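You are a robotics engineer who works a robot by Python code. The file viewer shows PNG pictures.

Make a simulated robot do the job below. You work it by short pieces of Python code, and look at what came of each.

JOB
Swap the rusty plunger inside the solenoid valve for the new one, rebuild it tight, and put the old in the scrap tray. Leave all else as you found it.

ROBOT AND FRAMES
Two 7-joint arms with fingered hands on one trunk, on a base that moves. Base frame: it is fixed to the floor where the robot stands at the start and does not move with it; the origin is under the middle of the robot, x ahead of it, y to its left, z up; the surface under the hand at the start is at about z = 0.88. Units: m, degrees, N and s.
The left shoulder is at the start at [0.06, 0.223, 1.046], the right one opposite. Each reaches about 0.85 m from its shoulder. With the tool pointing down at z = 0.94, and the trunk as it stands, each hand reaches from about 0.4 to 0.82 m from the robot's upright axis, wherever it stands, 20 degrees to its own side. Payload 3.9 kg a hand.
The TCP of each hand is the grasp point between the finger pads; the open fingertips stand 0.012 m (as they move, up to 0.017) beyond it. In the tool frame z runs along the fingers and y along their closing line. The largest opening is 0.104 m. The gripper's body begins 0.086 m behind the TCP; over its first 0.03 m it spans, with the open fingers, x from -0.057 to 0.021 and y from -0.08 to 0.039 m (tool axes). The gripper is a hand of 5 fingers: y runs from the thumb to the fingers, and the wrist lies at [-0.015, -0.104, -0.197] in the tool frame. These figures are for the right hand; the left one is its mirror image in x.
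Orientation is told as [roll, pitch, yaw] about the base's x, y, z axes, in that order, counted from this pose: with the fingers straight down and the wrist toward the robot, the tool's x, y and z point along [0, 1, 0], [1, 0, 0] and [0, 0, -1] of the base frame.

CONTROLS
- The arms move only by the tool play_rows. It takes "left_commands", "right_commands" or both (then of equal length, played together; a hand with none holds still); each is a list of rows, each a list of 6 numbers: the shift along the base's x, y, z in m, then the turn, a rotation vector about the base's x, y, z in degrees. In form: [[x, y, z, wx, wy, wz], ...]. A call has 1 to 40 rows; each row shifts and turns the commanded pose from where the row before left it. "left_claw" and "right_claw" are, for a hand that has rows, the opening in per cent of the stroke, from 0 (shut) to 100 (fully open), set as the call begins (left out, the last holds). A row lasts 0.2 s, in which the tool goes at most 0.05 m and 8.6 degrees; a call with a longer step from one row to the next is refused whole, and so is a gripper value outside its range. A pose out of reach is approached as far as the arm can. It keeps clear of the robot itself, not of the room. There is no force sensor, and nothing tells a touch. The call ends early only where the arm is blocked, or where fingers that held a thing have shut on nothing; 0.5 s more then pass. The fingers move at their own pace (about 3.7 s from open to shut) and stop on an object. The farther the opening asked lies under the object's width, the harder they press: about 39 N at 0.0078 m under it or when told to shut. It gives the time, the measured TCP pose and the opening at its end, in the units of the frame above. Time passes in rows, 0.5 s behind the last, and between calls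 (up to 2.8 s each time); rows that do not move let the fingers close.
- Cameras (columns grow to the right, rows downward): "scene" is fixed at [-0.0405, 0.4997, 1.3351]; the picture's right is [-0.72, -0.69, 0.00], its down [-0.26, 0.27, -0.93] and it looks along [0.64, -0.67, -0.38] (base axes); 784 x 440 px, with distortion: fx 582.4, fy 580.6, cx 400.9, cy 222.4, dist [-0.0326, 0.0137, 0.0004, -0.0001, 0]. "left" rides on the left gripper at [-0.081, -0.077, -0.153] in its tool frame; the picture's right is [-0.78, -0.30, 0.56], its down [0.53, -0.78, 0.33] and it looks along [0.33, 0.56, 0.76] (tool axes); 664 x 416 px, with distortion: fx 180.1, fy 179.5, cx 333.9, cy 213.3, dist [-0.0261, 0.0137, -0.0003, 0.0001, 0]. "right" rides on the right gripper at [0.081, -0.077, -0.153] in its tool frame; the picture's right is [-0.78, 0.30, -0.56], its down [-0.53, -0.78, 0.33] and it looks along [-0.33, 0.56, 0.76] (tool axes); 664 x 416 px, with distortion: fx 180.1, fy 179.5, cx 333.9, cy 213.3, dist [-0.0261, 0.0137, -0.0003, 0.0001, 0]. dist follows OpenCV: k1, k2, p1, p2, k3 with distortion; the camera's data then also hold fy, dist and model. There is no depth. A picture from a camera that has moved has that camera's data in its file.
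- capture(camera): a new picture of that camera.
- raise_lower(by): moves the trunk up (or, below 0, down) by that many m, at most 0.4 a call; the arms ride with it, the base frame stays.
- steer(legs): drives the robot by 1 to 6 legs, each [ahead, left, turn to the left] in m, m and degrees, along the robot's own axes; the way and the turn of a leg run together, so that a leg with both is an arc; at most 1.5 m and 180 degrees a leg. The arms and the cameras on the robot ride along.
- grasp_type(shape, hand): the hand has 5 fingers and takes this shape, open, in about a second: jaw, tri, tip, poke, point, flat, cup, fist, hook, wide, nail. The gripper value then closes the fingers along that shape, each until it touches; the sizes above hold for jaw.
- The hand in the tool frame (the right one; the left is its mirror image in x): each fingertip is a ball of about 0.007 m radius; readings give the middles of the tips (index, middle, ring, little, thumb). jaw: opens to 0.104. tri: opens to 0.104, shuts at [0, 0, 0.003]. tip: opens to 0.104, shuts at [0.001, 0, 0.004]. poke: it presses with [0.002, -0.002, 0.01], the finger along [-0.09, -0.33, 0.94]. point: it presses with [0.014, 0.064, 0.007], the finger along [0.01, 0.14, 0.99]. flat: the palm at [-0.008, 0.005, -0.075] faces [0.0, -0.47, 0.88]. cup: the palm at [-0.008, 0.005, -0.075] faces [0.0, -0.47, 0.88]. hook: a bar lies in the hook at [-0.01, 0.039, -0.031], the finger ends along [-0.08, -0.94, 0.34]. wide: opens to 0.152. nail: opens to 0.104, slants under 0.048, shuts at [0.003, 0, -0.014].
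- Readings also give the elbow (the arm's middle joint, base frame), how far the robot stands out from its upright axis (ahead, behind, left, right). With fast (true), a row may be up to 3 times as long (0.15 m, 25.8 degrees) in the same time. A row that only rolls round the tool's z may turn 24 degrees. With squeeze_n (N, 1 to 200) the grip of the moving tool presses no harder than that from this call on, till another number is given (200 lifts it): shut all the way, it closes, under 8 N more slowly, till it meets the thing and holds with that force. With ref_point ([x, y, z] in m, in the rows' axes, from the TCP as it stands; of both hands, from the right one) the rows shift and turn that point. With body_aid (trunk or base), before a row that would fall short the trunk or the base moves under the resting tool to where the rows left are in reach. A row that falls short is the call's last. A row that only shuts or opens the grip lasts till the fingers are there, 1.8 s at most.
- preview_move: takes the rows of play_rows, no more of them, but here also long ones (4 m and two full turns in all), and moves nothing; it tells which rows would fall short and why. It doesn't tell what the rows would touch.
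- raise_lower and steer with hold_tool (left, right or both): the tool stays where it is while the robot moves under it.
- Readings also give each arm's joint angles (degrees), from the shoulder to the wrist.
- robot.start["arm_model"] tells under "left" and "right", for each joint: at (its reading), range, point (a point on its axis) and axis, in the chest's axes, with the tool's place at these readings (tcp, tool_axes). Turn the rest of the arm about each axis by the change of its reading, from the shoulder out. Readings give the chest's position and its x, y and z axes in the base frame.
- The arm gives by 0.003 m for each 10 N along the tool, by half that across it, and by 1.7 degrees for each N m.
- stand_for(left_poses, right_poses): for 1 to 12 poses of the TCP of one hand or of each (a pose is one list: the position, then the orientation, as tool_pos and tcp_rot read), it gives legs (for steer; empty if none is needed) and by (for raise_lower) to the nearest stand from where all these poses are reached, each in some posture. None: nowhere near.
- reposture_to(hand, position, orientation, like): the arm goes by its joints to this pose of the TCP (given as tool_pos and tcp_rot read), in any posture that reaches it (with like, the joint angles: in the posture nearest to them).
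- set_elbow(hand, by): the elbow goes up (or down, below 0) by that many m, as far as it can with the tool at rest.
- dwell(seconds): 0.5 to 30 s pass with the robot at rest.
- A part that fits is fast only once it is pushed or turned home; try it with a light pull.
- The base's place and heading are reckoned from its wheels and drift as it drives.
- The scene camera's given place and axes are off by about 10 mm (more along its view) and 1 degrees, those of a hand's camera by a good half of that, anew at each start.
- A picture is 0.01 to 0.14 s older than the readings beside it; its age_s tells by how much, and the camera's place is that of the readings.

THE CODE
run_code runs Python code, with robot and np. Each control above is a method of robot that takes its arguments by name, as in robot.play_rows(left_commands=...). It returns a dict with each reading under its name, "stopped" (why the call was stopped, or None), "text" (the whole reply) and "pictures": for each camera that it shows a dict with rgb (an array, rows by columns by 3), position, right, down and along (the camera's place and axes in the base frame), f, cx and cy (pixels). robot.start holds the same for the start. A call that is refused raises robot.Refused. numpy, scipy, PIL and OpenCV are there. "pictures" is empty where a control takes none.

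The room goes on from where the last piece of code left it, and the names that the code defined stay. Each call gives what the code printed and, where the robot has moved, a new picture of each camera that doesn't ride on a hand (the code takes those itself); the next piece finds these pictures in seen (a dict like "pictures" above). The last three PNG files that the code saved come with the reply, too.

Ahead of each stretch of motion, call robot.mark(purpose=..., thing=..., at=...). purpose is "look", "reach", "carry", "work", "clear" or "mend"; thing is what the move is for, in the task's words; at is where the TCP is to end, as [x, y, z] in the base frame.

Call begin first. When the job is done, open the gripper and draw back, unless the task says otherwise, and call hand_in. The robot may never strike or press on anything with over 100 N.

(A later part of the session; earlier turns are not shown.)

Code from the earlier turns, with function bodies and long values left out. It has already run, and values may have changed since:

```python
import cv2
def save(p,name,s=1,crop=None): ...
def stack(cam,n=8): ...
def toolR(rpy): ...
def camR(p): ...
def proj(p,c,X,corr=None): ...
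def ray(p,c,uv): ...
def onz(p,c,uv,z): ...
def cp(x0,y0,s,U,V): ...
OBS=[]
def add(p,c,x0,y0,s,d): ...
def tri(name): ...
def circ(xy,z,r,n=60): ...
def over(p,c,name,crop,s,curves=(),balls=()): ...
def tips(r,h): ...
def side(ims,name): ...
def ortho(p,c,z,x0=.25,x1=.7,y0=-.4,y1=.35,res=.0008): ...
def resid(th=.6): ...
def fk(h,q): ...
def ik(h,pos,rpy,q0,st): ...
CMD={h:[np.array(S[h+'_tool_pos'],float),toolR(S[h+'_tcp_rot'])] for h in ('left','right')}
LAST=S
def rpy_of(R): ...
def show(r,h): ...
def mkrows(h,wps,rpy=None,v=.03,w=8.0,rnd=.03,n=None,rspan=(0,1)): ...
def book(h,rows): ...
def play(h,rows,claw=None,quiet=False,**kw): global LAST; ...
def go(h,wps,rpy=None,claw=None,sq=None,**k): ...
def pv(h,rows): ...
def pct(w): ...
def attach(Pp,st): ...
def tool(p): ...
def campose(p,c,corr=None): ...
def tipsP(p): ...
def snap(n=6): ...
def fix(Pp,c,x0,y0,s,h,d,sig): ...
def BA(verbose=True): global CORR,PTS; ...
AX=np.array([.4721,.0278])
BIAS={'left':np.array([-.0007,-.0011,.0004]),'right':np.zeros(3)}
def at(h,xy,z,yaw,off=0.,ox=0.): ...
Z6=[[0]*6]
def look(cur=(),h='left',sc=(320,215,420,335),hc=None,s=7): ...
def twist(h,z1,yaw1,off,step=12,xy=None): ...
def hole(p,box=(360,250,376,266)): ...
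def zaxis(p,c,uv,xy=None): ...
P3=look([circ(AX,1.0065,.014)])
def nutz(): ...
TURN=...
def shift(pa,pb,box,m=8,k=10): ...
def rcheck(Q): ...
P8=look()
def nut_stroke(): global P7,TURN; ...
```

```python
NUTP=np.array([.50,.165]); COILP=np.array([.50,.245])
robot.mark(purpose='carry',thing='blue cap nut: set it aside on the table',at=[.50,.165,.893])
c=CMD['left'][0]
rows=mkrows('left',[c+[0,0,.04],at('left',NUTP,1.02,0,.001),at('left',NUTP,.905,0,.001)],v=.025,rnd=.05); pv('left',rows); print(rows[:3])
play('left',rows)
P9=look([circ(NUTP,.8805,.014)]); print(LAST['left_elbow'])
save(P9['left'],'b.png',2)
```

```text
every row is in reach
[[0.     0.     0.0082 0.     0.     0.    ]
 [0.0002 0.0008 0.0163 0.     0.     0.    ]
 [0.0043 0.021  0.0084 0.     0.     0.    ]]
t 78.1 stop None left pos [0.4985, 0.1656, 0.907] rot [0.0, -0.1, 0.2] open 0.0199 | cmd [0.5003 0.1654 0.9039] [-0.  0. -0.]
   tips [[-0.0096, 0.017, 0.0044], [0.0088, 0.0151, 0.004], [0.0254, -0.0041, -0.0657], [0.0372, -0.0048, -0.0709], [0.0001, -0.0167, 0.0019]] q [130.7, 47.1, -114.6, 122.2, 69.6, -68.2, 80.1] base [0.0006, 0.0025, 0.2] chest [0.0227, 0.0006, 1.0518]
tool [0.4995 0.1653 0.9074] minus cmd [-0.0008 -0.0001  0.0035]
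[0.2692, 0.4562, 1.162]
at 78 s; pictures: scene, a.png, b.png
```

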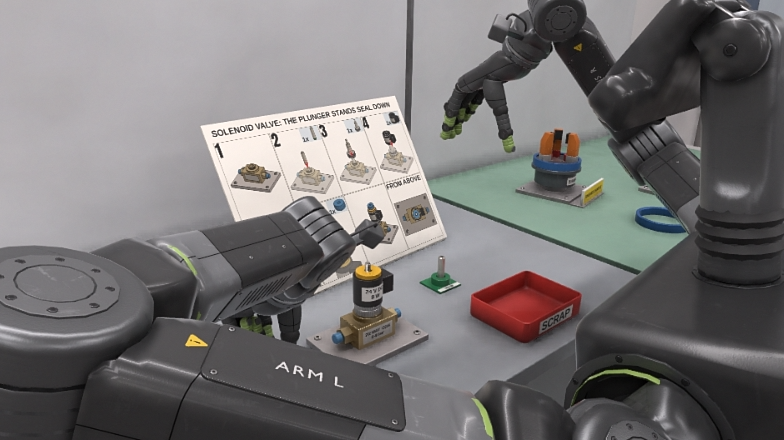

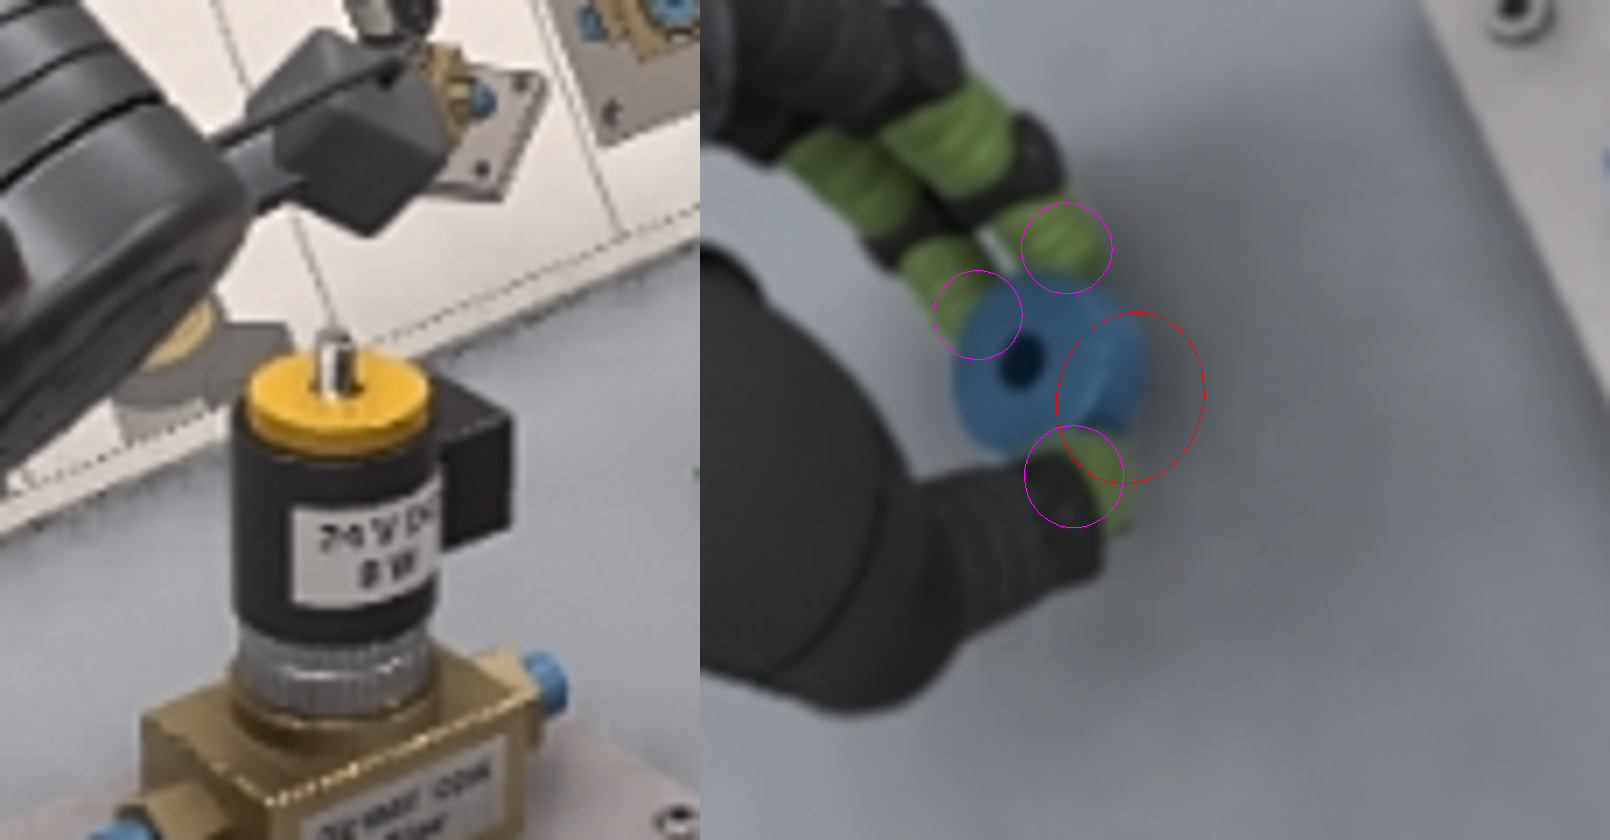

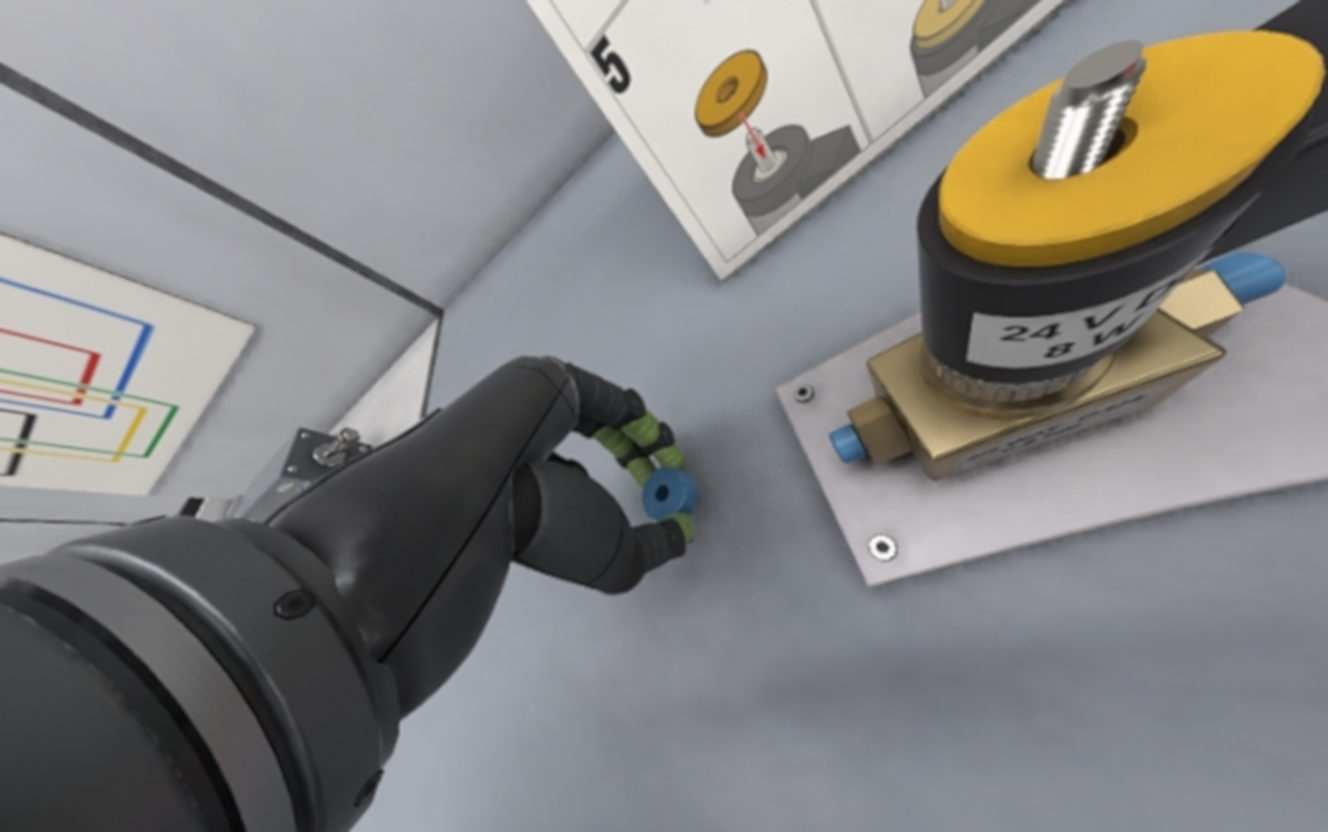

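```python
def findscrew(p,c,name,rad=3):
    uv=proj(p,c,PTS[name]); x,y=np.round(uv).astype(int); g=p['rgb'].astype(np.float32).mean(2)
    if not(8<x<g.shape[1]-9 and 8<y<g.shape[0]-9): return None
    sc=np.linalg.norm(proj(p,c,PTS[name]+[.0012,.0012,0])-uv); sc=max(.8,sc*.6)
    d=cv2.GaussianBlur(g,(0,0),sc*1.8)-cv2.GaussianBlur(g,(0,0),sc*.8)
    w=cv2.resize(d[y-rad:y+rad+1,x-rad:x+rad+1],None,fx=20,fy=20,interpolation=cv2.INTER_LANCZOS4); j,i=np.unravel_index(w.argmax(),w.shape)
    q=np.array([x-rad+(i+.5)/20-.5,y-rad+(j+.5)/20-.5]); return q,w.max(),q-uv
for n in ('sNL','sFL'):
    q=findscrew(P9['left'],'left',n); print(n,q); OBS.append((P9['left'],'left',n,q[0]))
add(P9['left'],'left',0,0,2,dict(kBL=(722,280),pFL=(775,388),pNL=(868,586),bNR=(1227,351),stud=(1105,64)))
add(P9['scene'],'scene',320,215,7,dict(stud=(333,334)))
PTS['sFR']=PTS['sFL']+PTS['sNR']-PTS['sNL']
for Q in (P3,P7):
  for n in ('sNR','sFR'):
    q=findscrew(Q['left'],'left',n); print(n,q); OBS.append((Q['left'],'left',n,q[0]))
BA(['nut','stud','pl','sNL','pNL','gNL']); print(tool(P9['left'])[0])
cur=[circ(AX,z,r) for z,r in [(1.003,.0035),(.9915,.005),(.9915,.017),(.9865,.017),(.9865,.0195),(.946,.0195)]]
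side([over(P9['scene'],'scene',None,(345,255,395,315),12,cur),over(P9['left'],'left',None,(445,0,664,215),4,cur)],'a.png')
save(P9['scene'],'b.png',6,(195,90,450,240))
```

```text
sNL (array([440.775, 273.075]), np.float32(75.073105), array([-0.421 , -0.3928]))
sFL (array([400.675, 195.375]), np.float32(45.01741), array([-1.1077, -1.0416]))
sNR (array([419.675, 288.025]), np.float32(57.420433), array([ 0.0698, -0.6566]))
sFR (array([410.125, 230.825]), np.float32(38.05746), array([-0.2099, -0.9052]))
sNR (array([425.525, 274.525]), np.float32(55.39505), array([-0.7177, -0.6401]))
sFR (array([402.125, 224.325]), np.float32(30.161398), array([-0.9466, -0.713 ]))
rms 0.5598979877030743 max 3.1557601973915035
scene [-0.0073 -0.0001  0.0013] [ 0.6641  0.3728 -0.8449]
left [ 0.0027 -0.0017  0.0019] [-0.3182 -0.4101 -0.2402]
right [-0.004   0.0005 -0.0012] [0.1169 0.0272 0.8496]
sNL [0.4401 0.0894 0.8929] [0.0004 0.0004 0.0009]
nut [0.4724 0.0279 1.0068] [0.0004 0.0004 0.0007]
pNL [0.4301 0.1017 0.8894] [0.0004 0.0004 0.0009]
pl [ 0.5121 -0.1767  0.931 ] [0.0008 0.0009 0.0011]
gNL [ 0.4906 -0.1492  0.8836] [0.0007 0.0007 0.0011]
stud [0.4735 0.0263 1.0024] [0.0019 0.002  0.0018]
[0.4995 0.1651 0.9068]
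at 78 s; pictures: a.png, b.png
```

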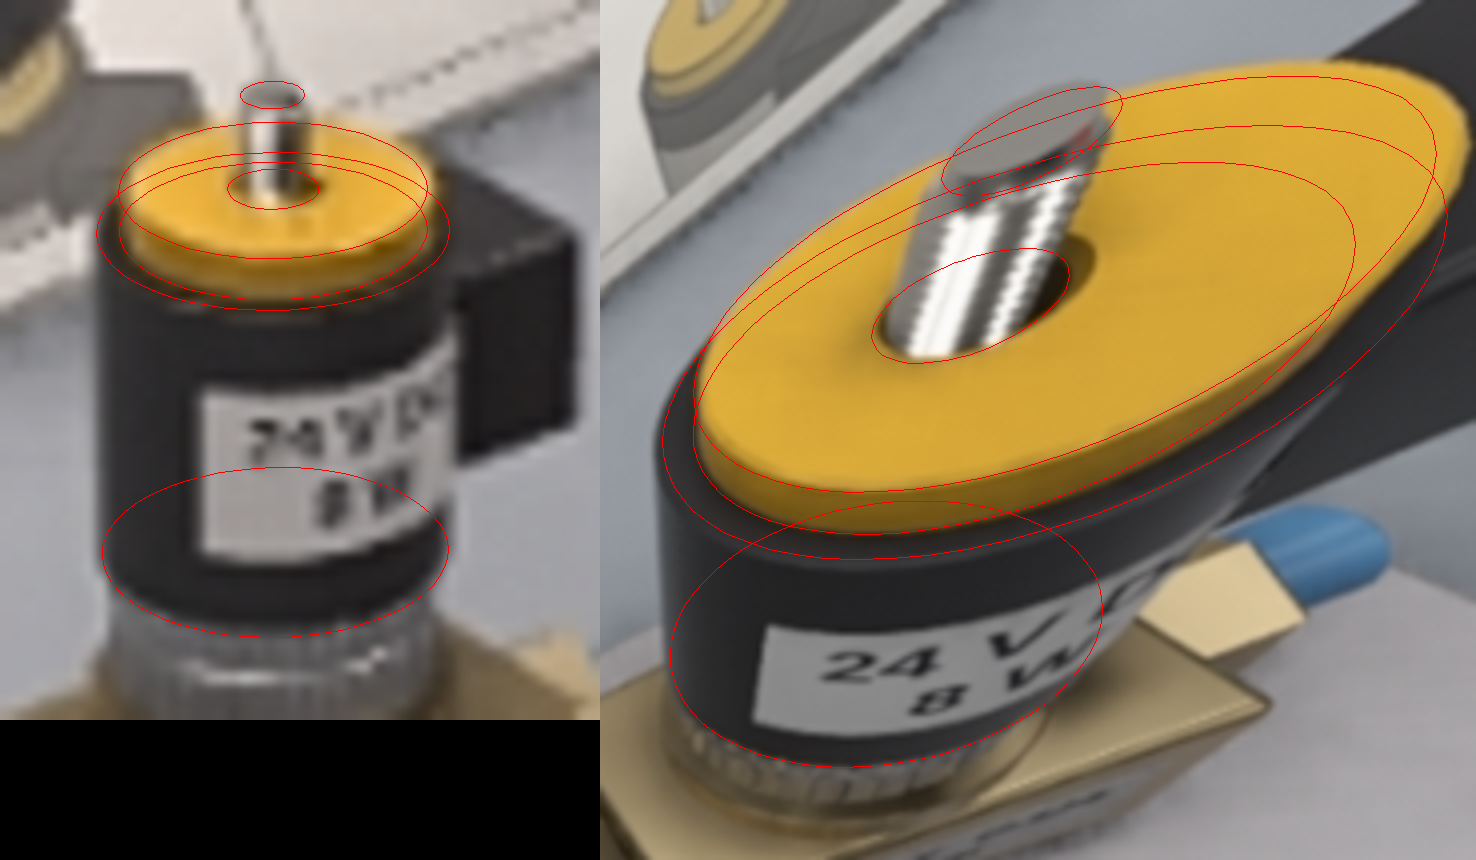

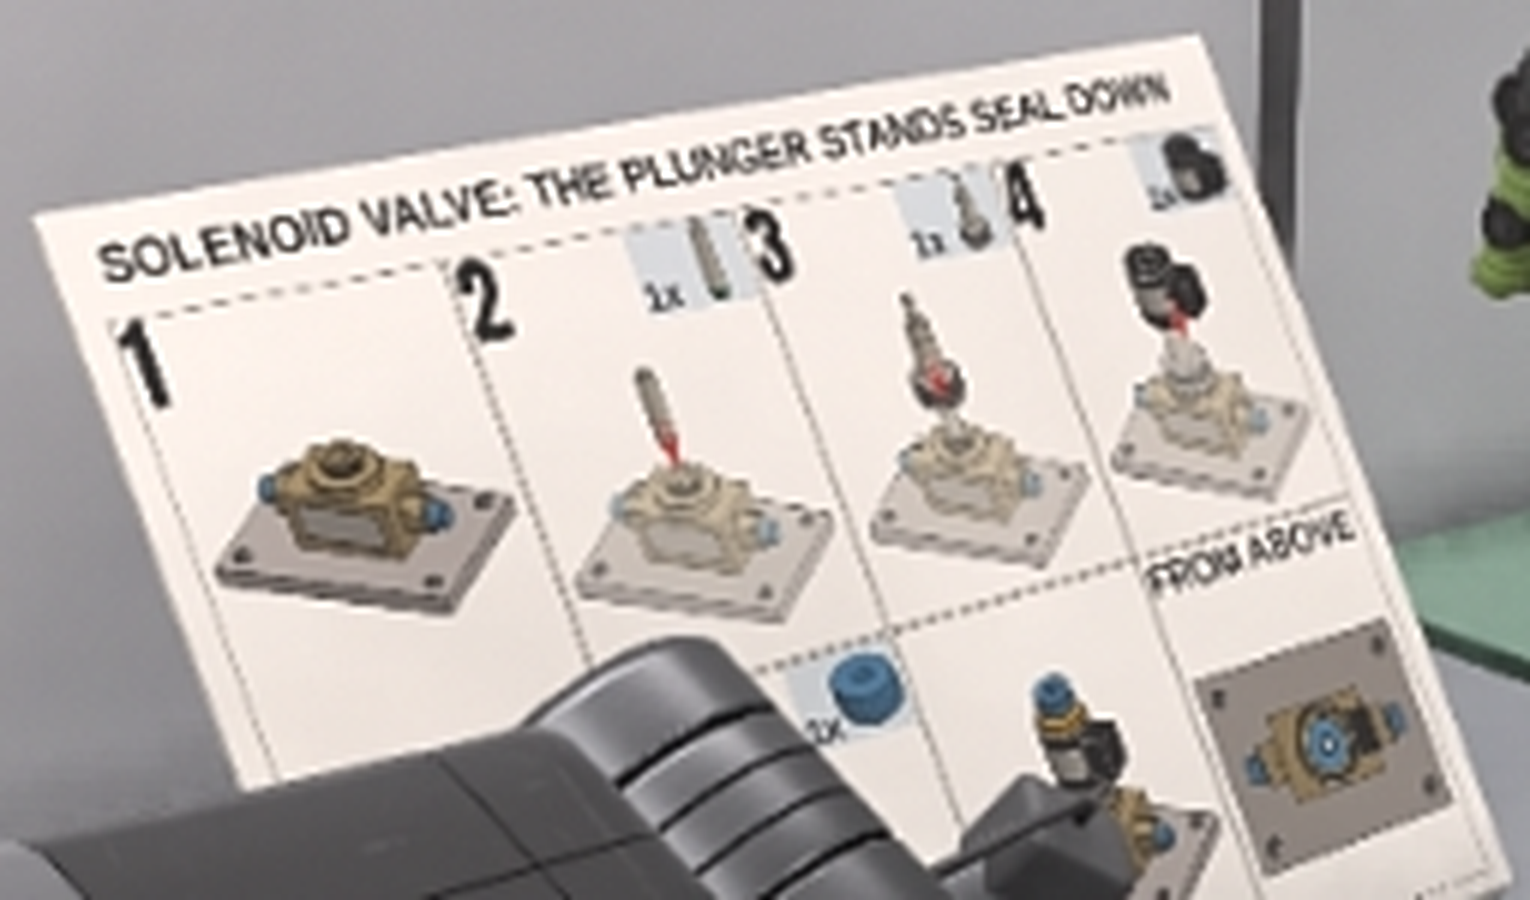

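```python
AX=np.array([.4723,.0279])
BIAS['left']=np.array([-.0005,-.0002,.0029])
go('left',[at('left',NUTP,.893,0,.001)],v=.006)
P10=look([circ(NUTP,.881,.014),circ(NUTP,.895,.014)]); print('nut in hand',shift(P9['left'],P10['left'],(324,241,337,254)))
import os; os.replace('a.png','a0.png')
robot.mark(purpose='clear',thing='blue cap nut',at=[.499,.165,.93])
play('left',Z6,pct(.046))
P11=look([circ(NUTP,.881,.014),circ(NUTP,.895,.014)]); print('nut moved',shift(P10['left'],P11['left'],(324,241,337,254))); os.replace('a.png','a1.png')
robot.mark(purpose='reach',thing='yellow washer',at=[AX[0],AX[1],.9945])
c=CMD['left'][0]
go('left',[[c[0],c[1],1.035],at('left',AX,1.045,0,.001),at('left',AX,.996,0,.001)],v=.028,rnd=.05)
P12=look([circ(AX,.9925,.017)]); save(P12['right'],'b.png',6,(20,130,170,260))
```

```text
t 79.2 stop None left pos [0.4992, 0.1641, 0.892] rot [-0.1, -0.1, 0.1] open 0.0199 | cmd [0.4995 0.1652 0.8901] [-0.  0. -0.]
   tips [[-0.0096, 0.017, 0.0044], [0.0088, 0.0151, 0.004], [0.0254, -0.0041, -0.0657], [0.0372, -0.0048, -0.0709], [0.0001, -0.0167, 0.0019]] q [129.8, 46.7, -116.4, 122.6, 67.2, -66.8, 81.9] base [0.0006, 0.0025, 0.2] chest [0.0216, -0.0007, 1.0527]
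tool [0.4998 0.164  0.8923] minus cmd [ 0.0003 -0.0012  0.0022]
nut in hand (array([0. , 0.1]), 1.0)
t 80.9 stop None left pos [0.499, 0.1641, 0.8921] rot [-0.1, -0.1, 0.2] open 0.0469 | cmd [0.4995 0.1652 0.8901] [-0.  0. -0.]
   tips [[-0.0083, 0.0296, 0.0038], [0.0095, 0.0294, 0.004], [0.0246, -0.0063, -0.0564], [0.0363, -0.009, -0.0619], [-0.0002, -0.0309, 0.003]] q [129.8, 46.8, -116.4, 122.7, 67.2, -66.8, 81.9] base [0.0006, 0.0025, 0.2] chest [0.0216, -0.0007, 1.0527]
tool [0.4996 0.1641 0.8924] minus cmd [ 0.0001 -0.0011  0.0023]
nut moved (array([0.6, 0.1]), 0.99)
t 83.9 stop None left pos [0.471, 0.0281, 0.9953] rot [0.0, -0.1, 0.2] open 0.047 | cmd [0.4718 0.0281 0.9931] [-0.  0. -0.]
   tips [[-0.0083, 0.0296, 0.0038], [0.0095, 0.0294, 0.004], [0.0246, -0.0063, -0.0564], [0.0357, -0.0084, -0.0616], [-0.0002, -0.0309, 0.003]] q [140.3, 23.4, -105.6, 112.6, 87.1, -75.7, 89.3] base [0.0006, 0.0025, 0.2] chest [0.0227, -0.001, 1.0511]
tool [0.4714 0.0276 0.9957] minus cmd [-0.0004 -0.0005  0.0026]
at 84 s; pictures: scene, a1.png, a.png, b.png
```

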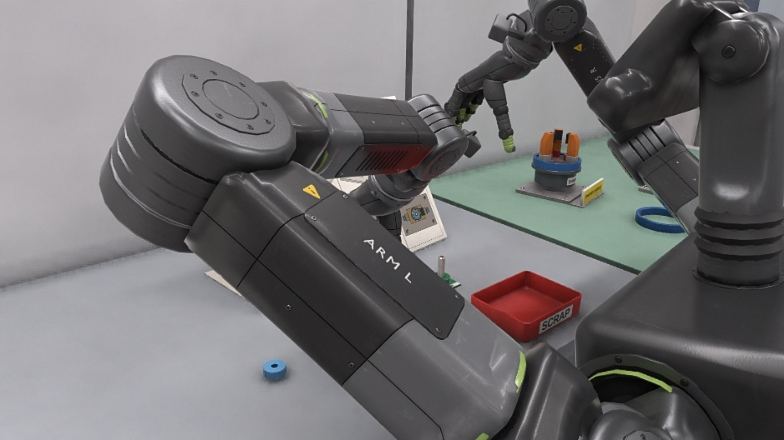

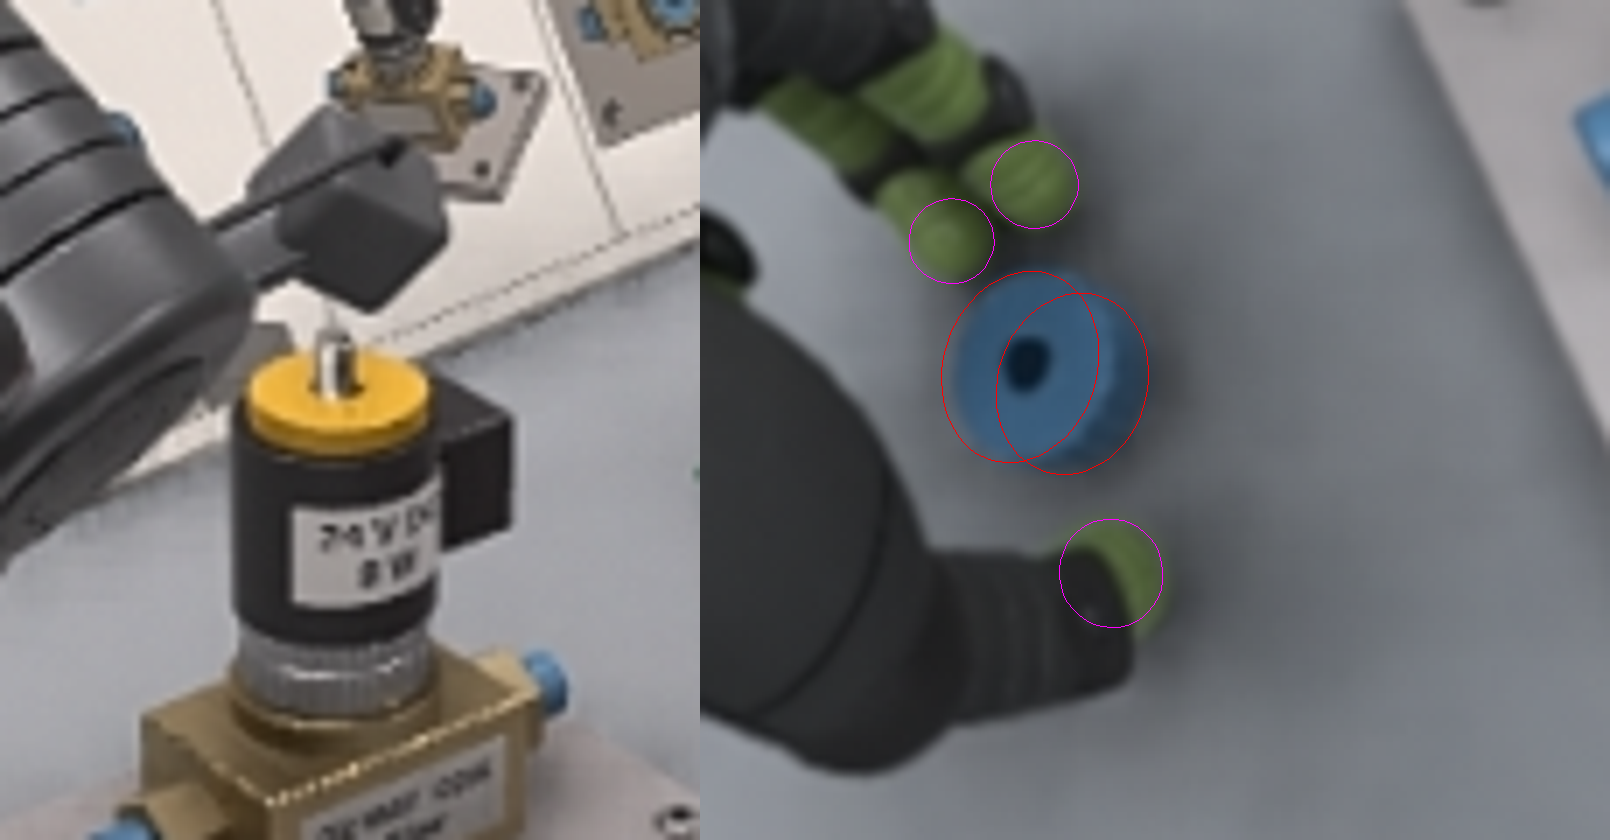

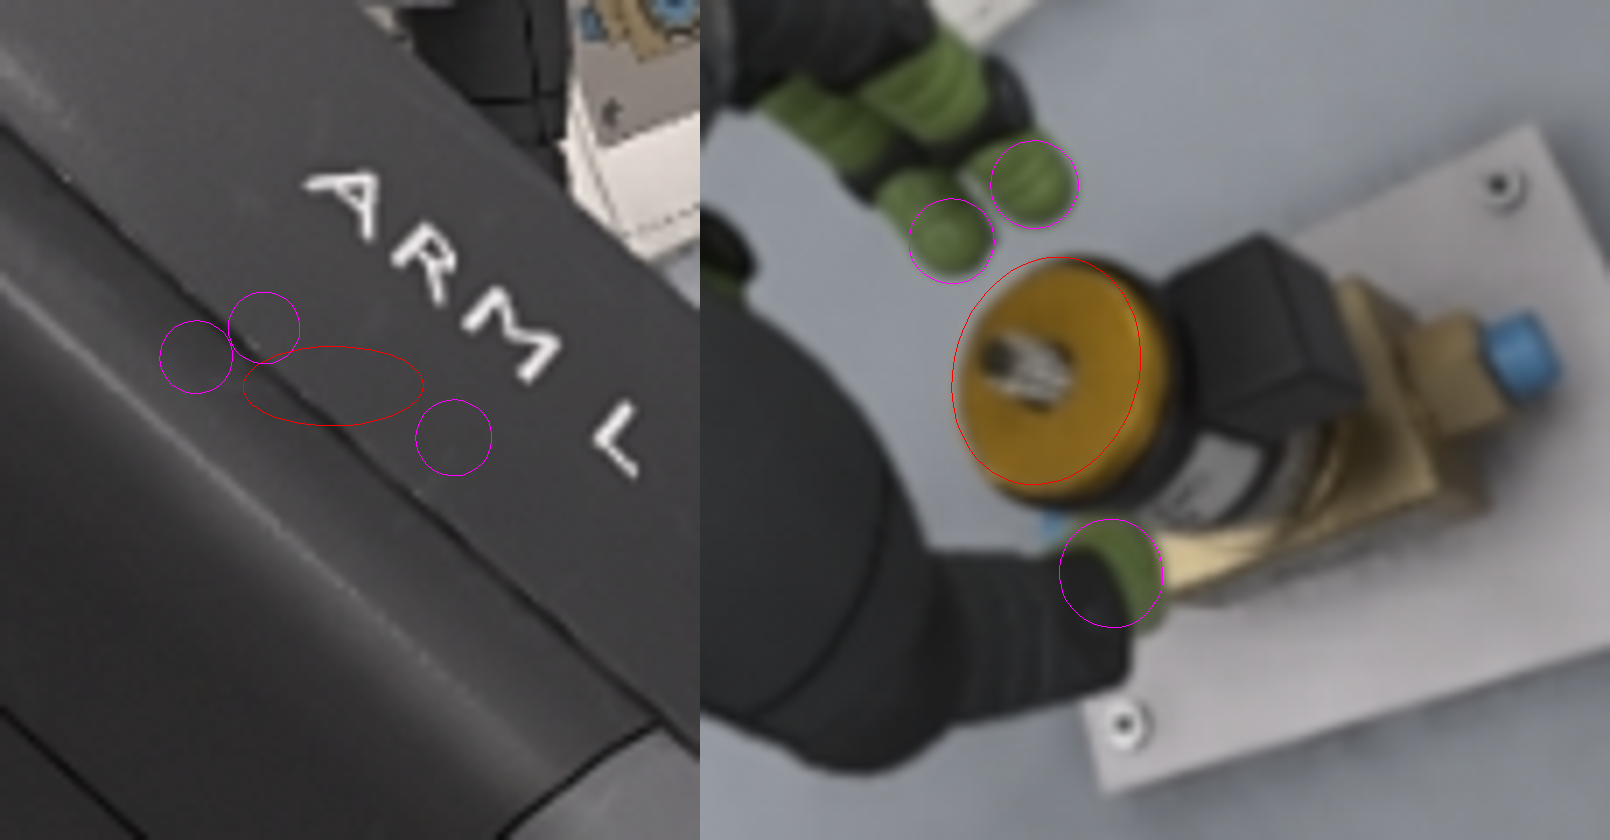

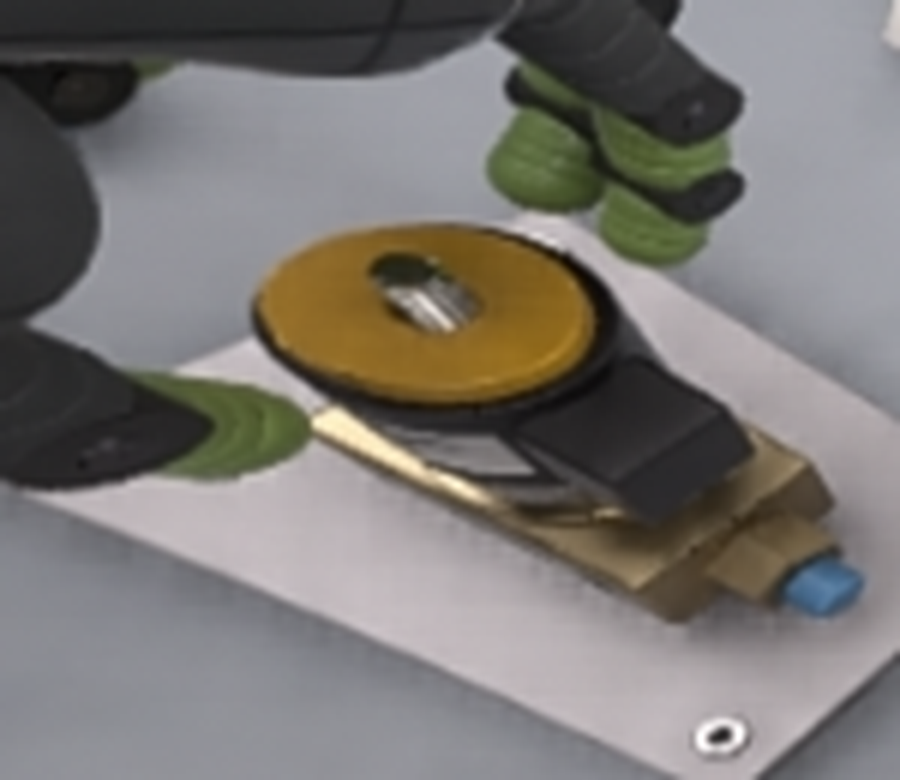

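```python
BIAS['left']=np.array([-.0003,-.0005,.0026])
play('left',[[0,0,-.0012,0,0,0]]+Z6*3,0,squeeze_n=10)
P13=look([circ(AX,.9925,.017)]); os.replace('a.png','a0.png')
robot.mark(purpose='carry',thing='yellow washer: lay it aside on the nut',at=[.499,.165,.902])
go('left',[CMD['left'][0]+[0,0,.024]],v=.007)
P14=look([circ(AX,.9865,.0195)]); side([over(Q['right'],'right',None,(20,130,170,260),5) for Q in (P13,P14)],'c.png')
```

```text
t 85.1 stop None left pos [0.4703, 0.0271, 0.9956] rot [-0.1, -0.1, 0.1] open 0.03 | cmd [0.4718 0.0281 0.9919] [-0.  0. -0.]
   tips [[-0.0077, 0.0207, 0.005], [0.0089, 0.0221, 0.0033], [0.0252, -0.0073, -0.0571], [0.0359, -0.0078, -0.0632], [0.0001, -0.0226, 0.0026]] q [140.2, 23.3, -105.7, 112.6, 86.9, -75.6, 89.3] base [0.0006, 0.0025, 0.2] chest [0.0226, -0.0011, 1.0511]
tool [0.4714 0.0268 0.9956] minus cmd [-0.0004 -0.0013  0.0037]
t 87.4 stop None left pos [0.4704, 0.0282, 1.0173] rot [-0.1, -0.1, 0.1] open 0.0264 | cmd [0.4718 0.0281 1.0159] [-0.  0. -0.]
   tips [[-0.0082, 0.0189, 0.0037], [0.0094, 0.0197, 0.0041], [0.0254, -0.0043, -0.0653], [0.0371, -0.0056, -0.0697], [0.0001, -0.0227, 0.0025]] q [142.3, 23.5, -104.7, 110.7, 90.0, -76.5, 86.6] base [0.0006, 0.0025, 0.2] chest [0.0228, -0.0003, 1.0521]
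tool [0.471  0.0281 1.0175] minus cmd [-0.0008 -0.      0.0016]
at 87 s; pictures: scene, a0.png, a.png, c.png
```

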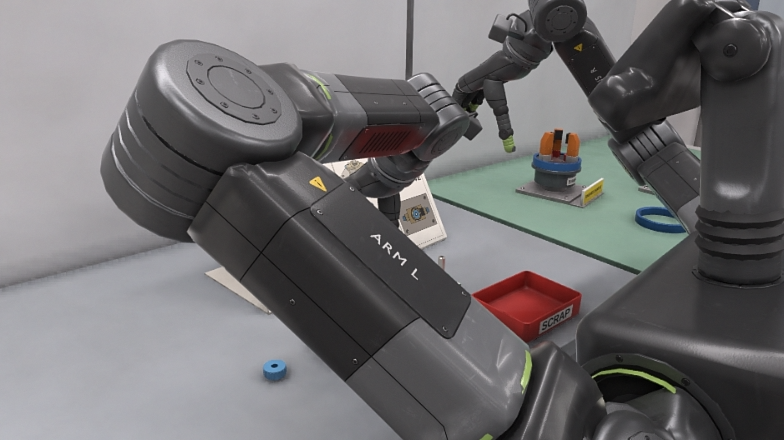

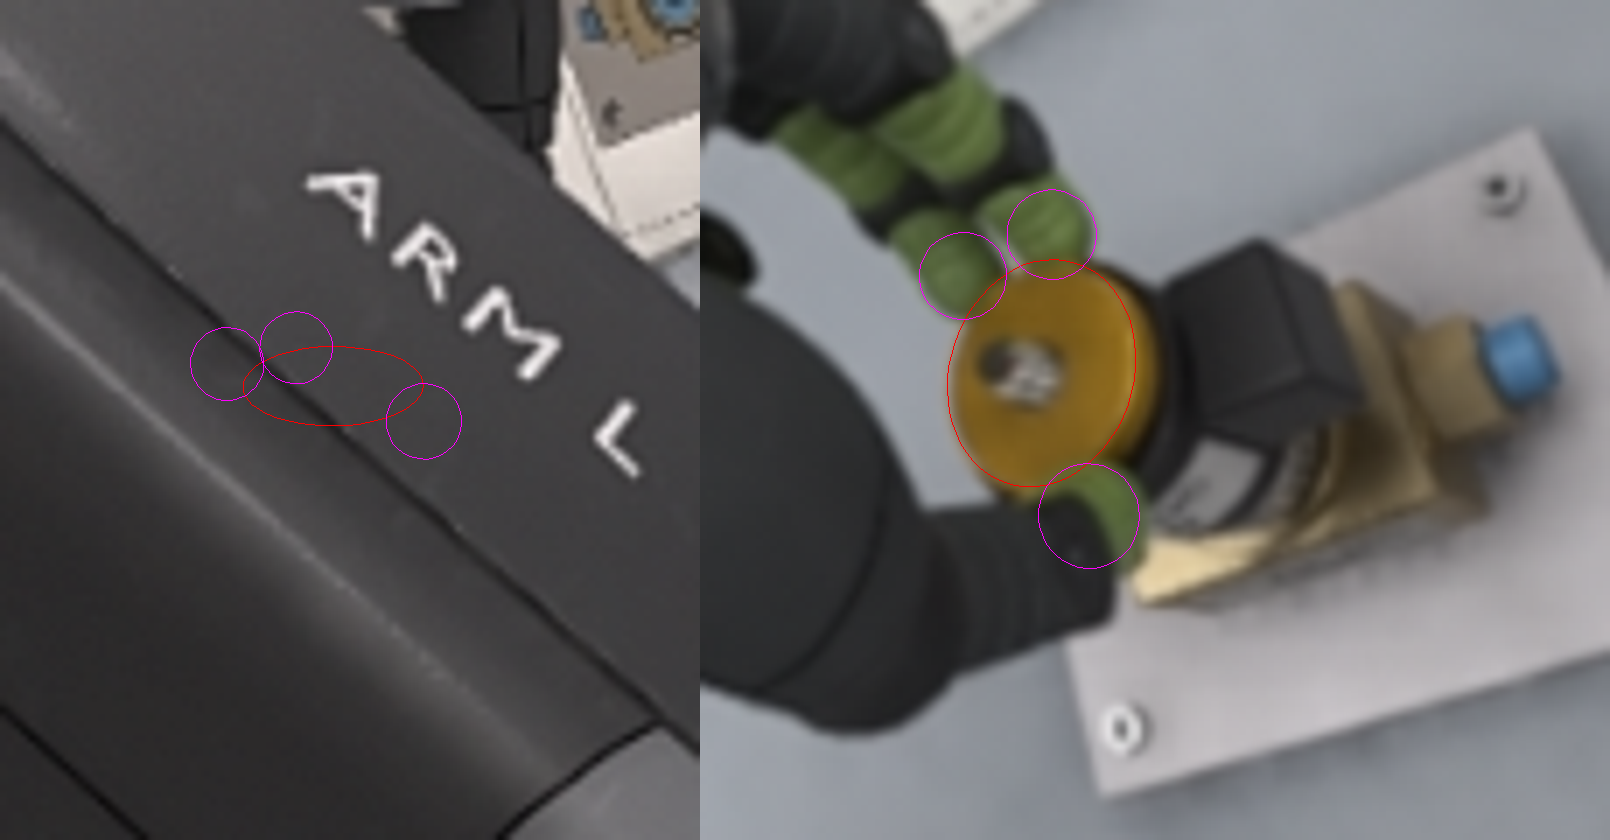

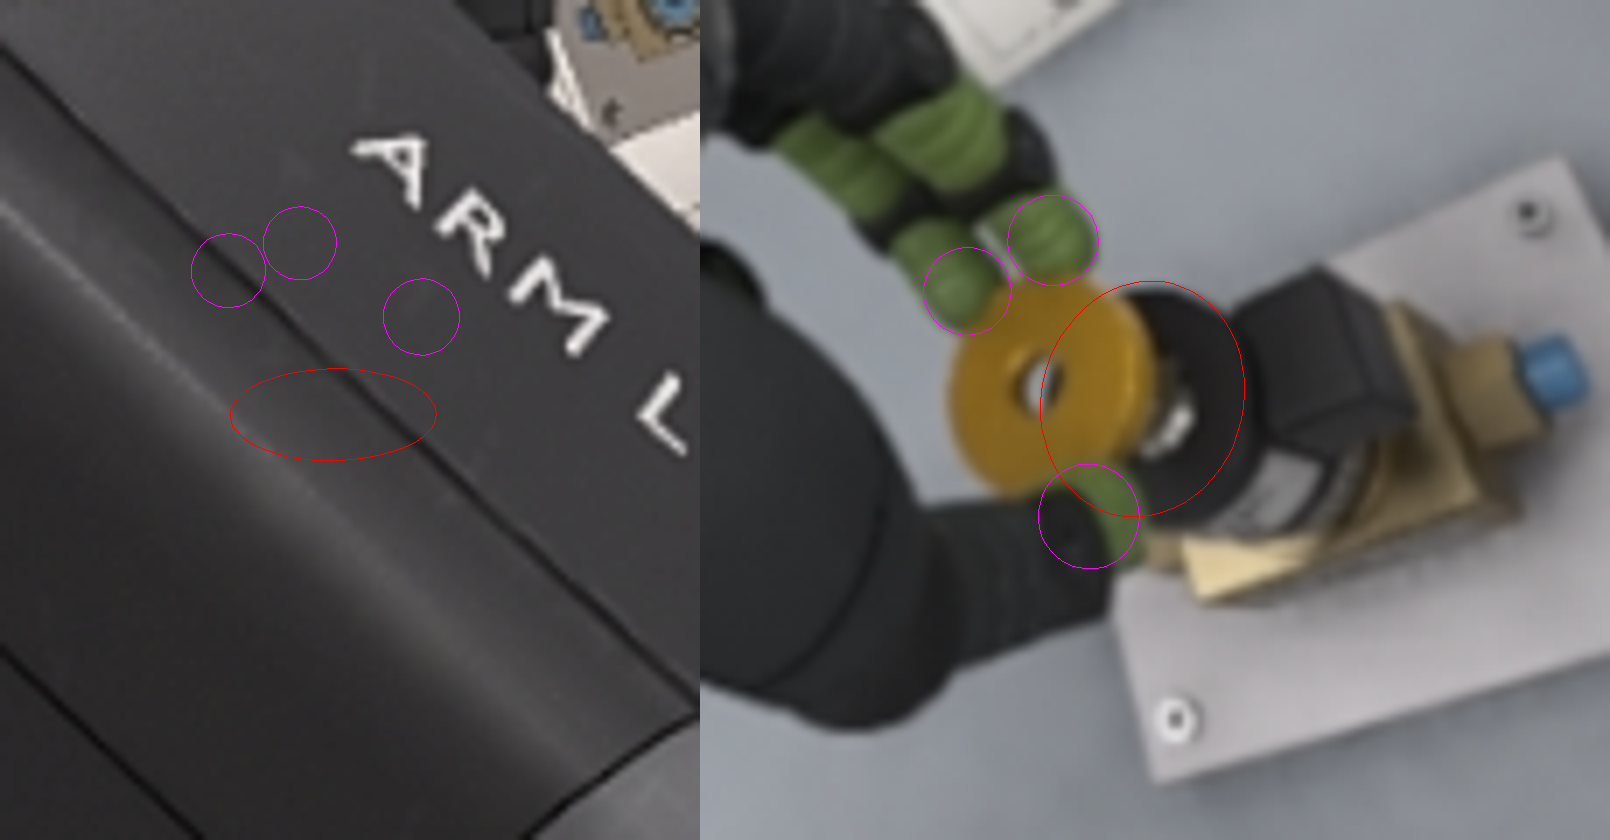

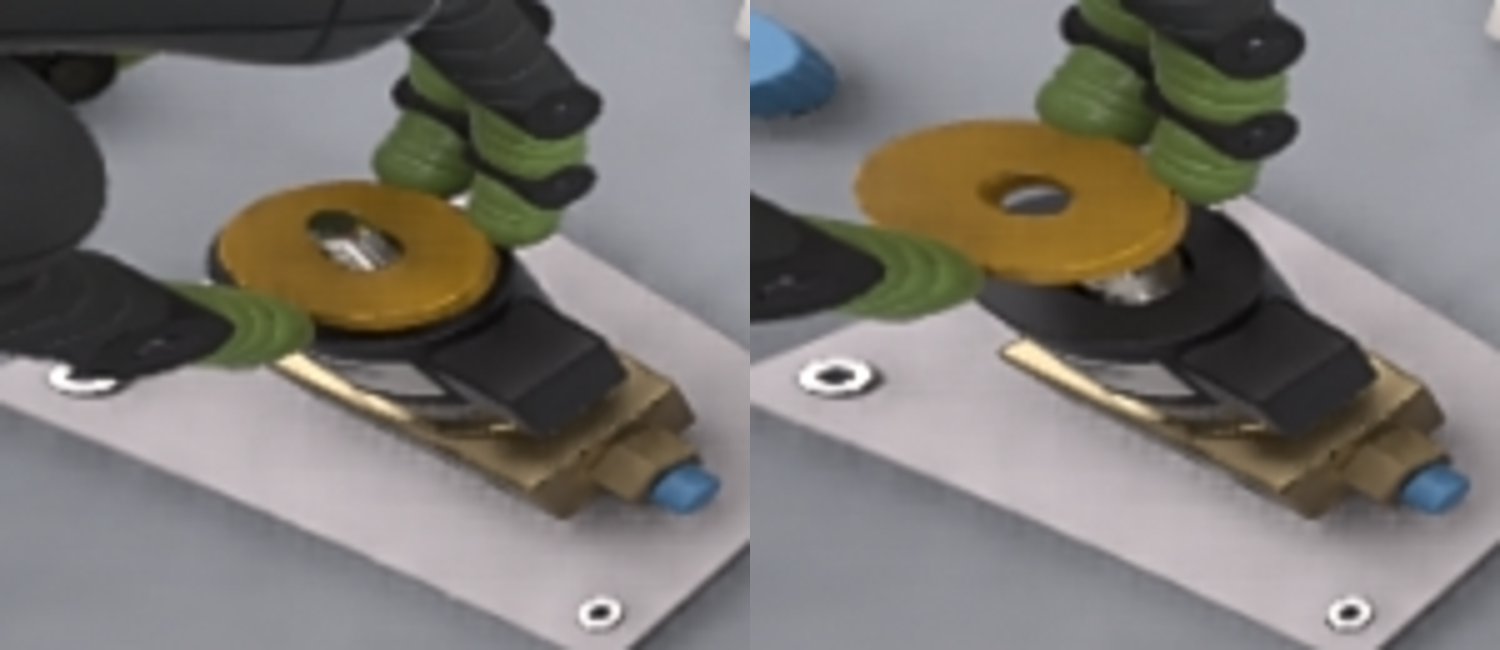

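```python
uv=hole(P14['scene'],(270,362,280,371)); print(uv,[onz(P14['scene'],'scene',uv,z) for z in (.893,.8945)])
uv2=cp(285,195,7,1027-700,363); print([onz(P11['left'],'left',uv2,z) for z in (.893,.8945)])
NUTP=np.array([.5005,.1643])
c=CMD['left'][0]
go('left',[c+[0,0,.01],at('left',NUTP,1.02,0,-.0003),at('left',NUTP,.9035,0,-.0003)],v=.022,rnd=.05)
P15=look([circ(NUTP,.8945,.017),circ(NUTP,.8805,.014)]); save(P15['left'],'b.png',2)
```

```text
[274.0257 365.3346] [array([0.5024, 0.1623, 0.893 ]), array([0.5005, 0.1635, 0.8945])]
[array([0.5004, 0.1645, 0.893 ]), array([0.4997, 0.1636, 0.8945])]
t 90.6 stop None left pos [0.5004, 0.167, 0.9033] rot [-0.1, 0.0, 0.1] open 0.0265 | cmd [0.5011 0.1648 0.9009] [-0.  0. -0.]
   tips [[-0.0082, 0.0189, 0.0037], [0.0094, 0.0197, 0.0041], [0.0254, -0.0043, -0.0653], [0.0371, -0.0056, -0.0697], [0.0001, -0.0227, 0.0025]] q [131.3, 47.0, -116.0, 122.1, 69.3, -67.1, 80.3] base [0.0006, 0.0025, 0.2] chest [0.0221, -0.0013, 1.0519]
tool [0.5011 0.1667 0.9036] minus cmd [-0.      0.0019  0.0027]
at 91 s; pictures: scene, a.png, b.png
```

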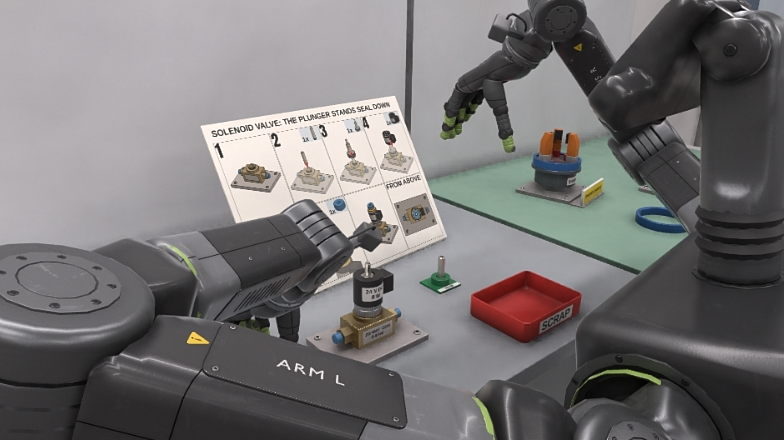

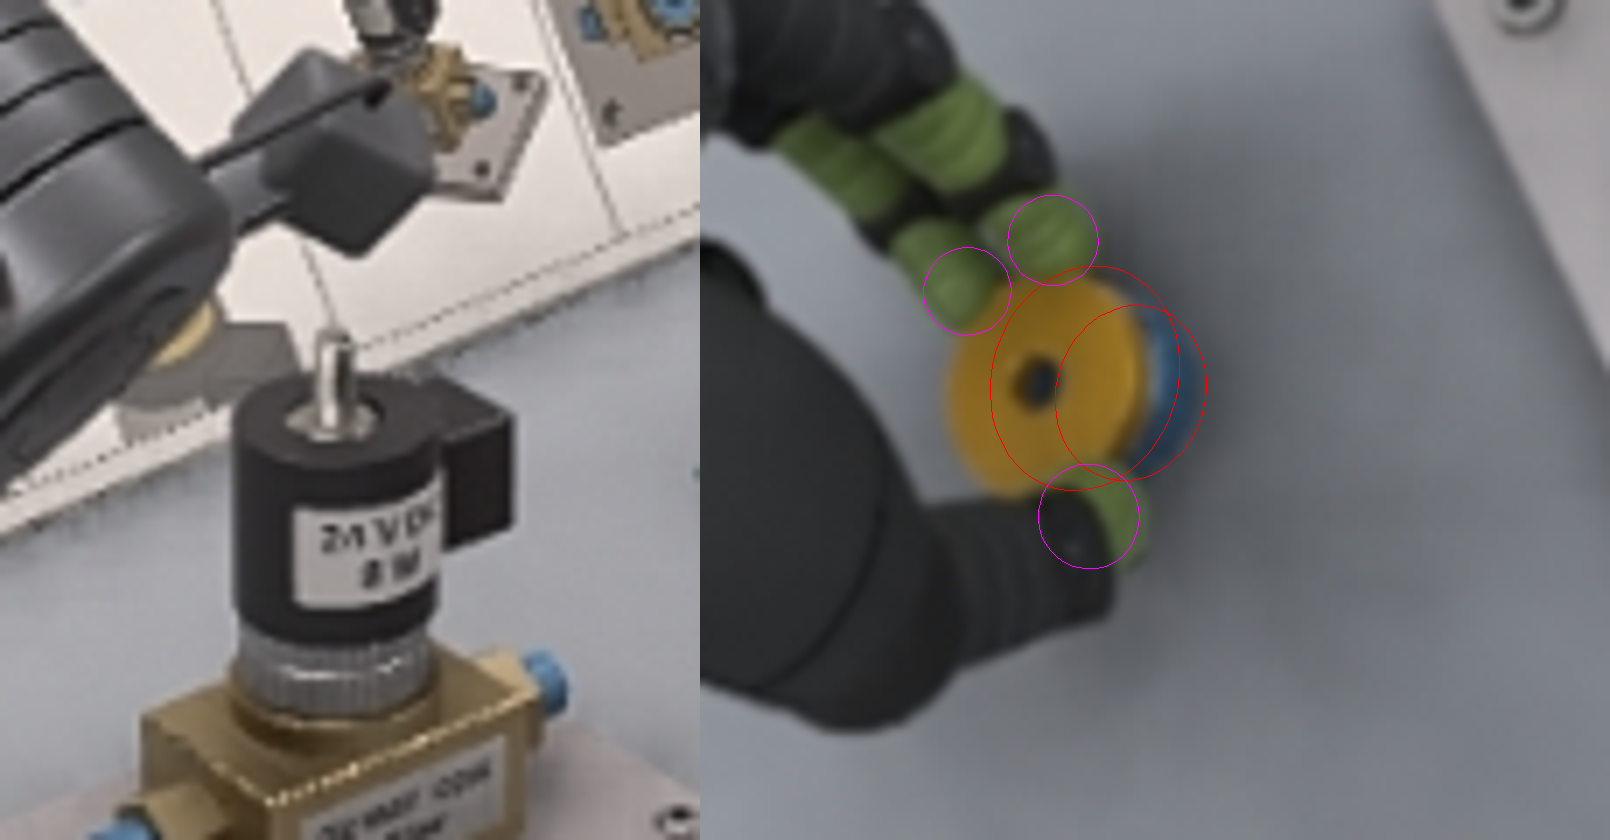

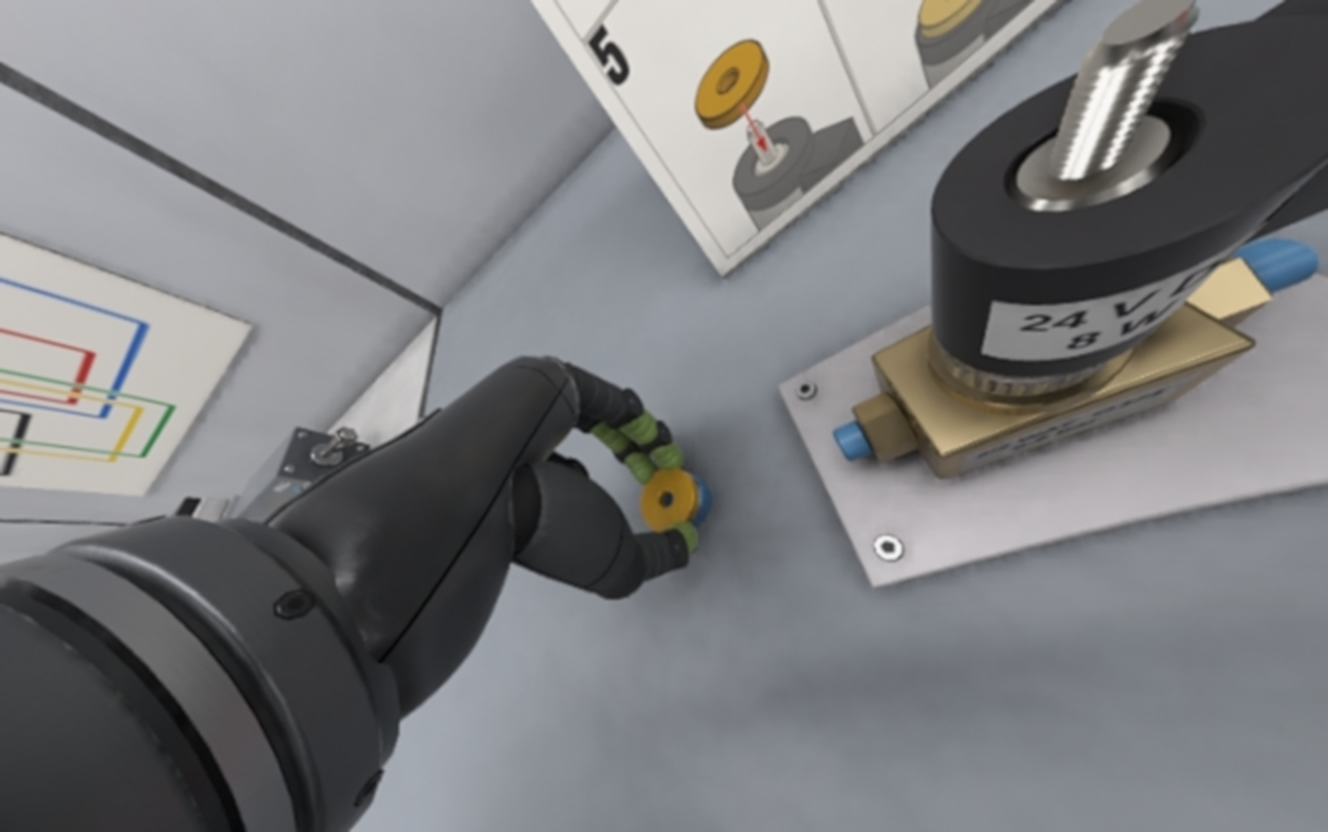

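```python
robot.mark(purpose='clear',thing='yellow washer',at=[.501,.166,.93])
play('left',Z6,pct(.052))
P16=look([circ(NUTP,.9005,.017)]); print('moved',shift(P15['left'],P16['left'],(325,242,341,258))); os.replace('a.png','a0.png')
robot.mark(purpose='reach',thing='coil of the solenoid valve',at=[AX[0],AX[1],.975])
c=CMD['left'][0]
go('left',[[c[0],c[1],1.035],at('left',AX,1.045,0,.0008),at('left',AX,.975,0,.0008)],v=.028,rnd=.05)
P17=look([circ(AX,.9865,.0195)]); save(P17['right'],'b.png',6,(0,110,170,260))
```

```text
t 92.6 stop None left pos [0.5, 0.1674, 0.9036] rot [-0.1, -0.1, 0.1] open 0.052 | cmd [0.5011 0.1648 0.9009] [-0.  0. -0.]
   tips [[-0.009, 0.0329, 0.0044], [0.0091, 0.0334, 0.0035], [0.0248, -0.0064, -0.0543], [0.0369, -0.0077, -0.0618], [0.0003, -0.0339, 0.0033]] q [131.2, 46.9, -116.0, 122.1, 69.2, -67.1, 80.4] base [0.0006, 0.0025, 0.2] chest [0.0222, -0.0013, 1.0519]
tool [0.5007 0.1663 0.9033] minus cmd [-0.0004  0.0015  0.0024]
moved (array([ 0.2, -0.4]), 0.99)
t 95.9 stop None left pos [0.4698, 0.0266, 0.9748] rot [0.0, -0.1, 0.1] open 0.052 | cmd [0.4718 0.0284 0.9724] [-0.  0. -0.]
   tips [[-0.009, 0.0329, 0.0044], [0.0091, 0.0334, 0.0035], [0.0248, -0.0064, -0.0543], [0.0369, -0.0077, -0.0618], [0.0003, -0.0339, 0.0033]] q [139.4, 22.8, -108.2, 114.4, 84.7, -73.4, 92.1] base [0.0006, 0.0025, 0.2] chest [0.0208, -0.0014, 1.053]
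tool [0.4703 0.0264 0.9755] minus cmd [-0.0015 -0.002   0.0031]
at 96 s; pictures: scene, a0.png, a.png, b.png
```

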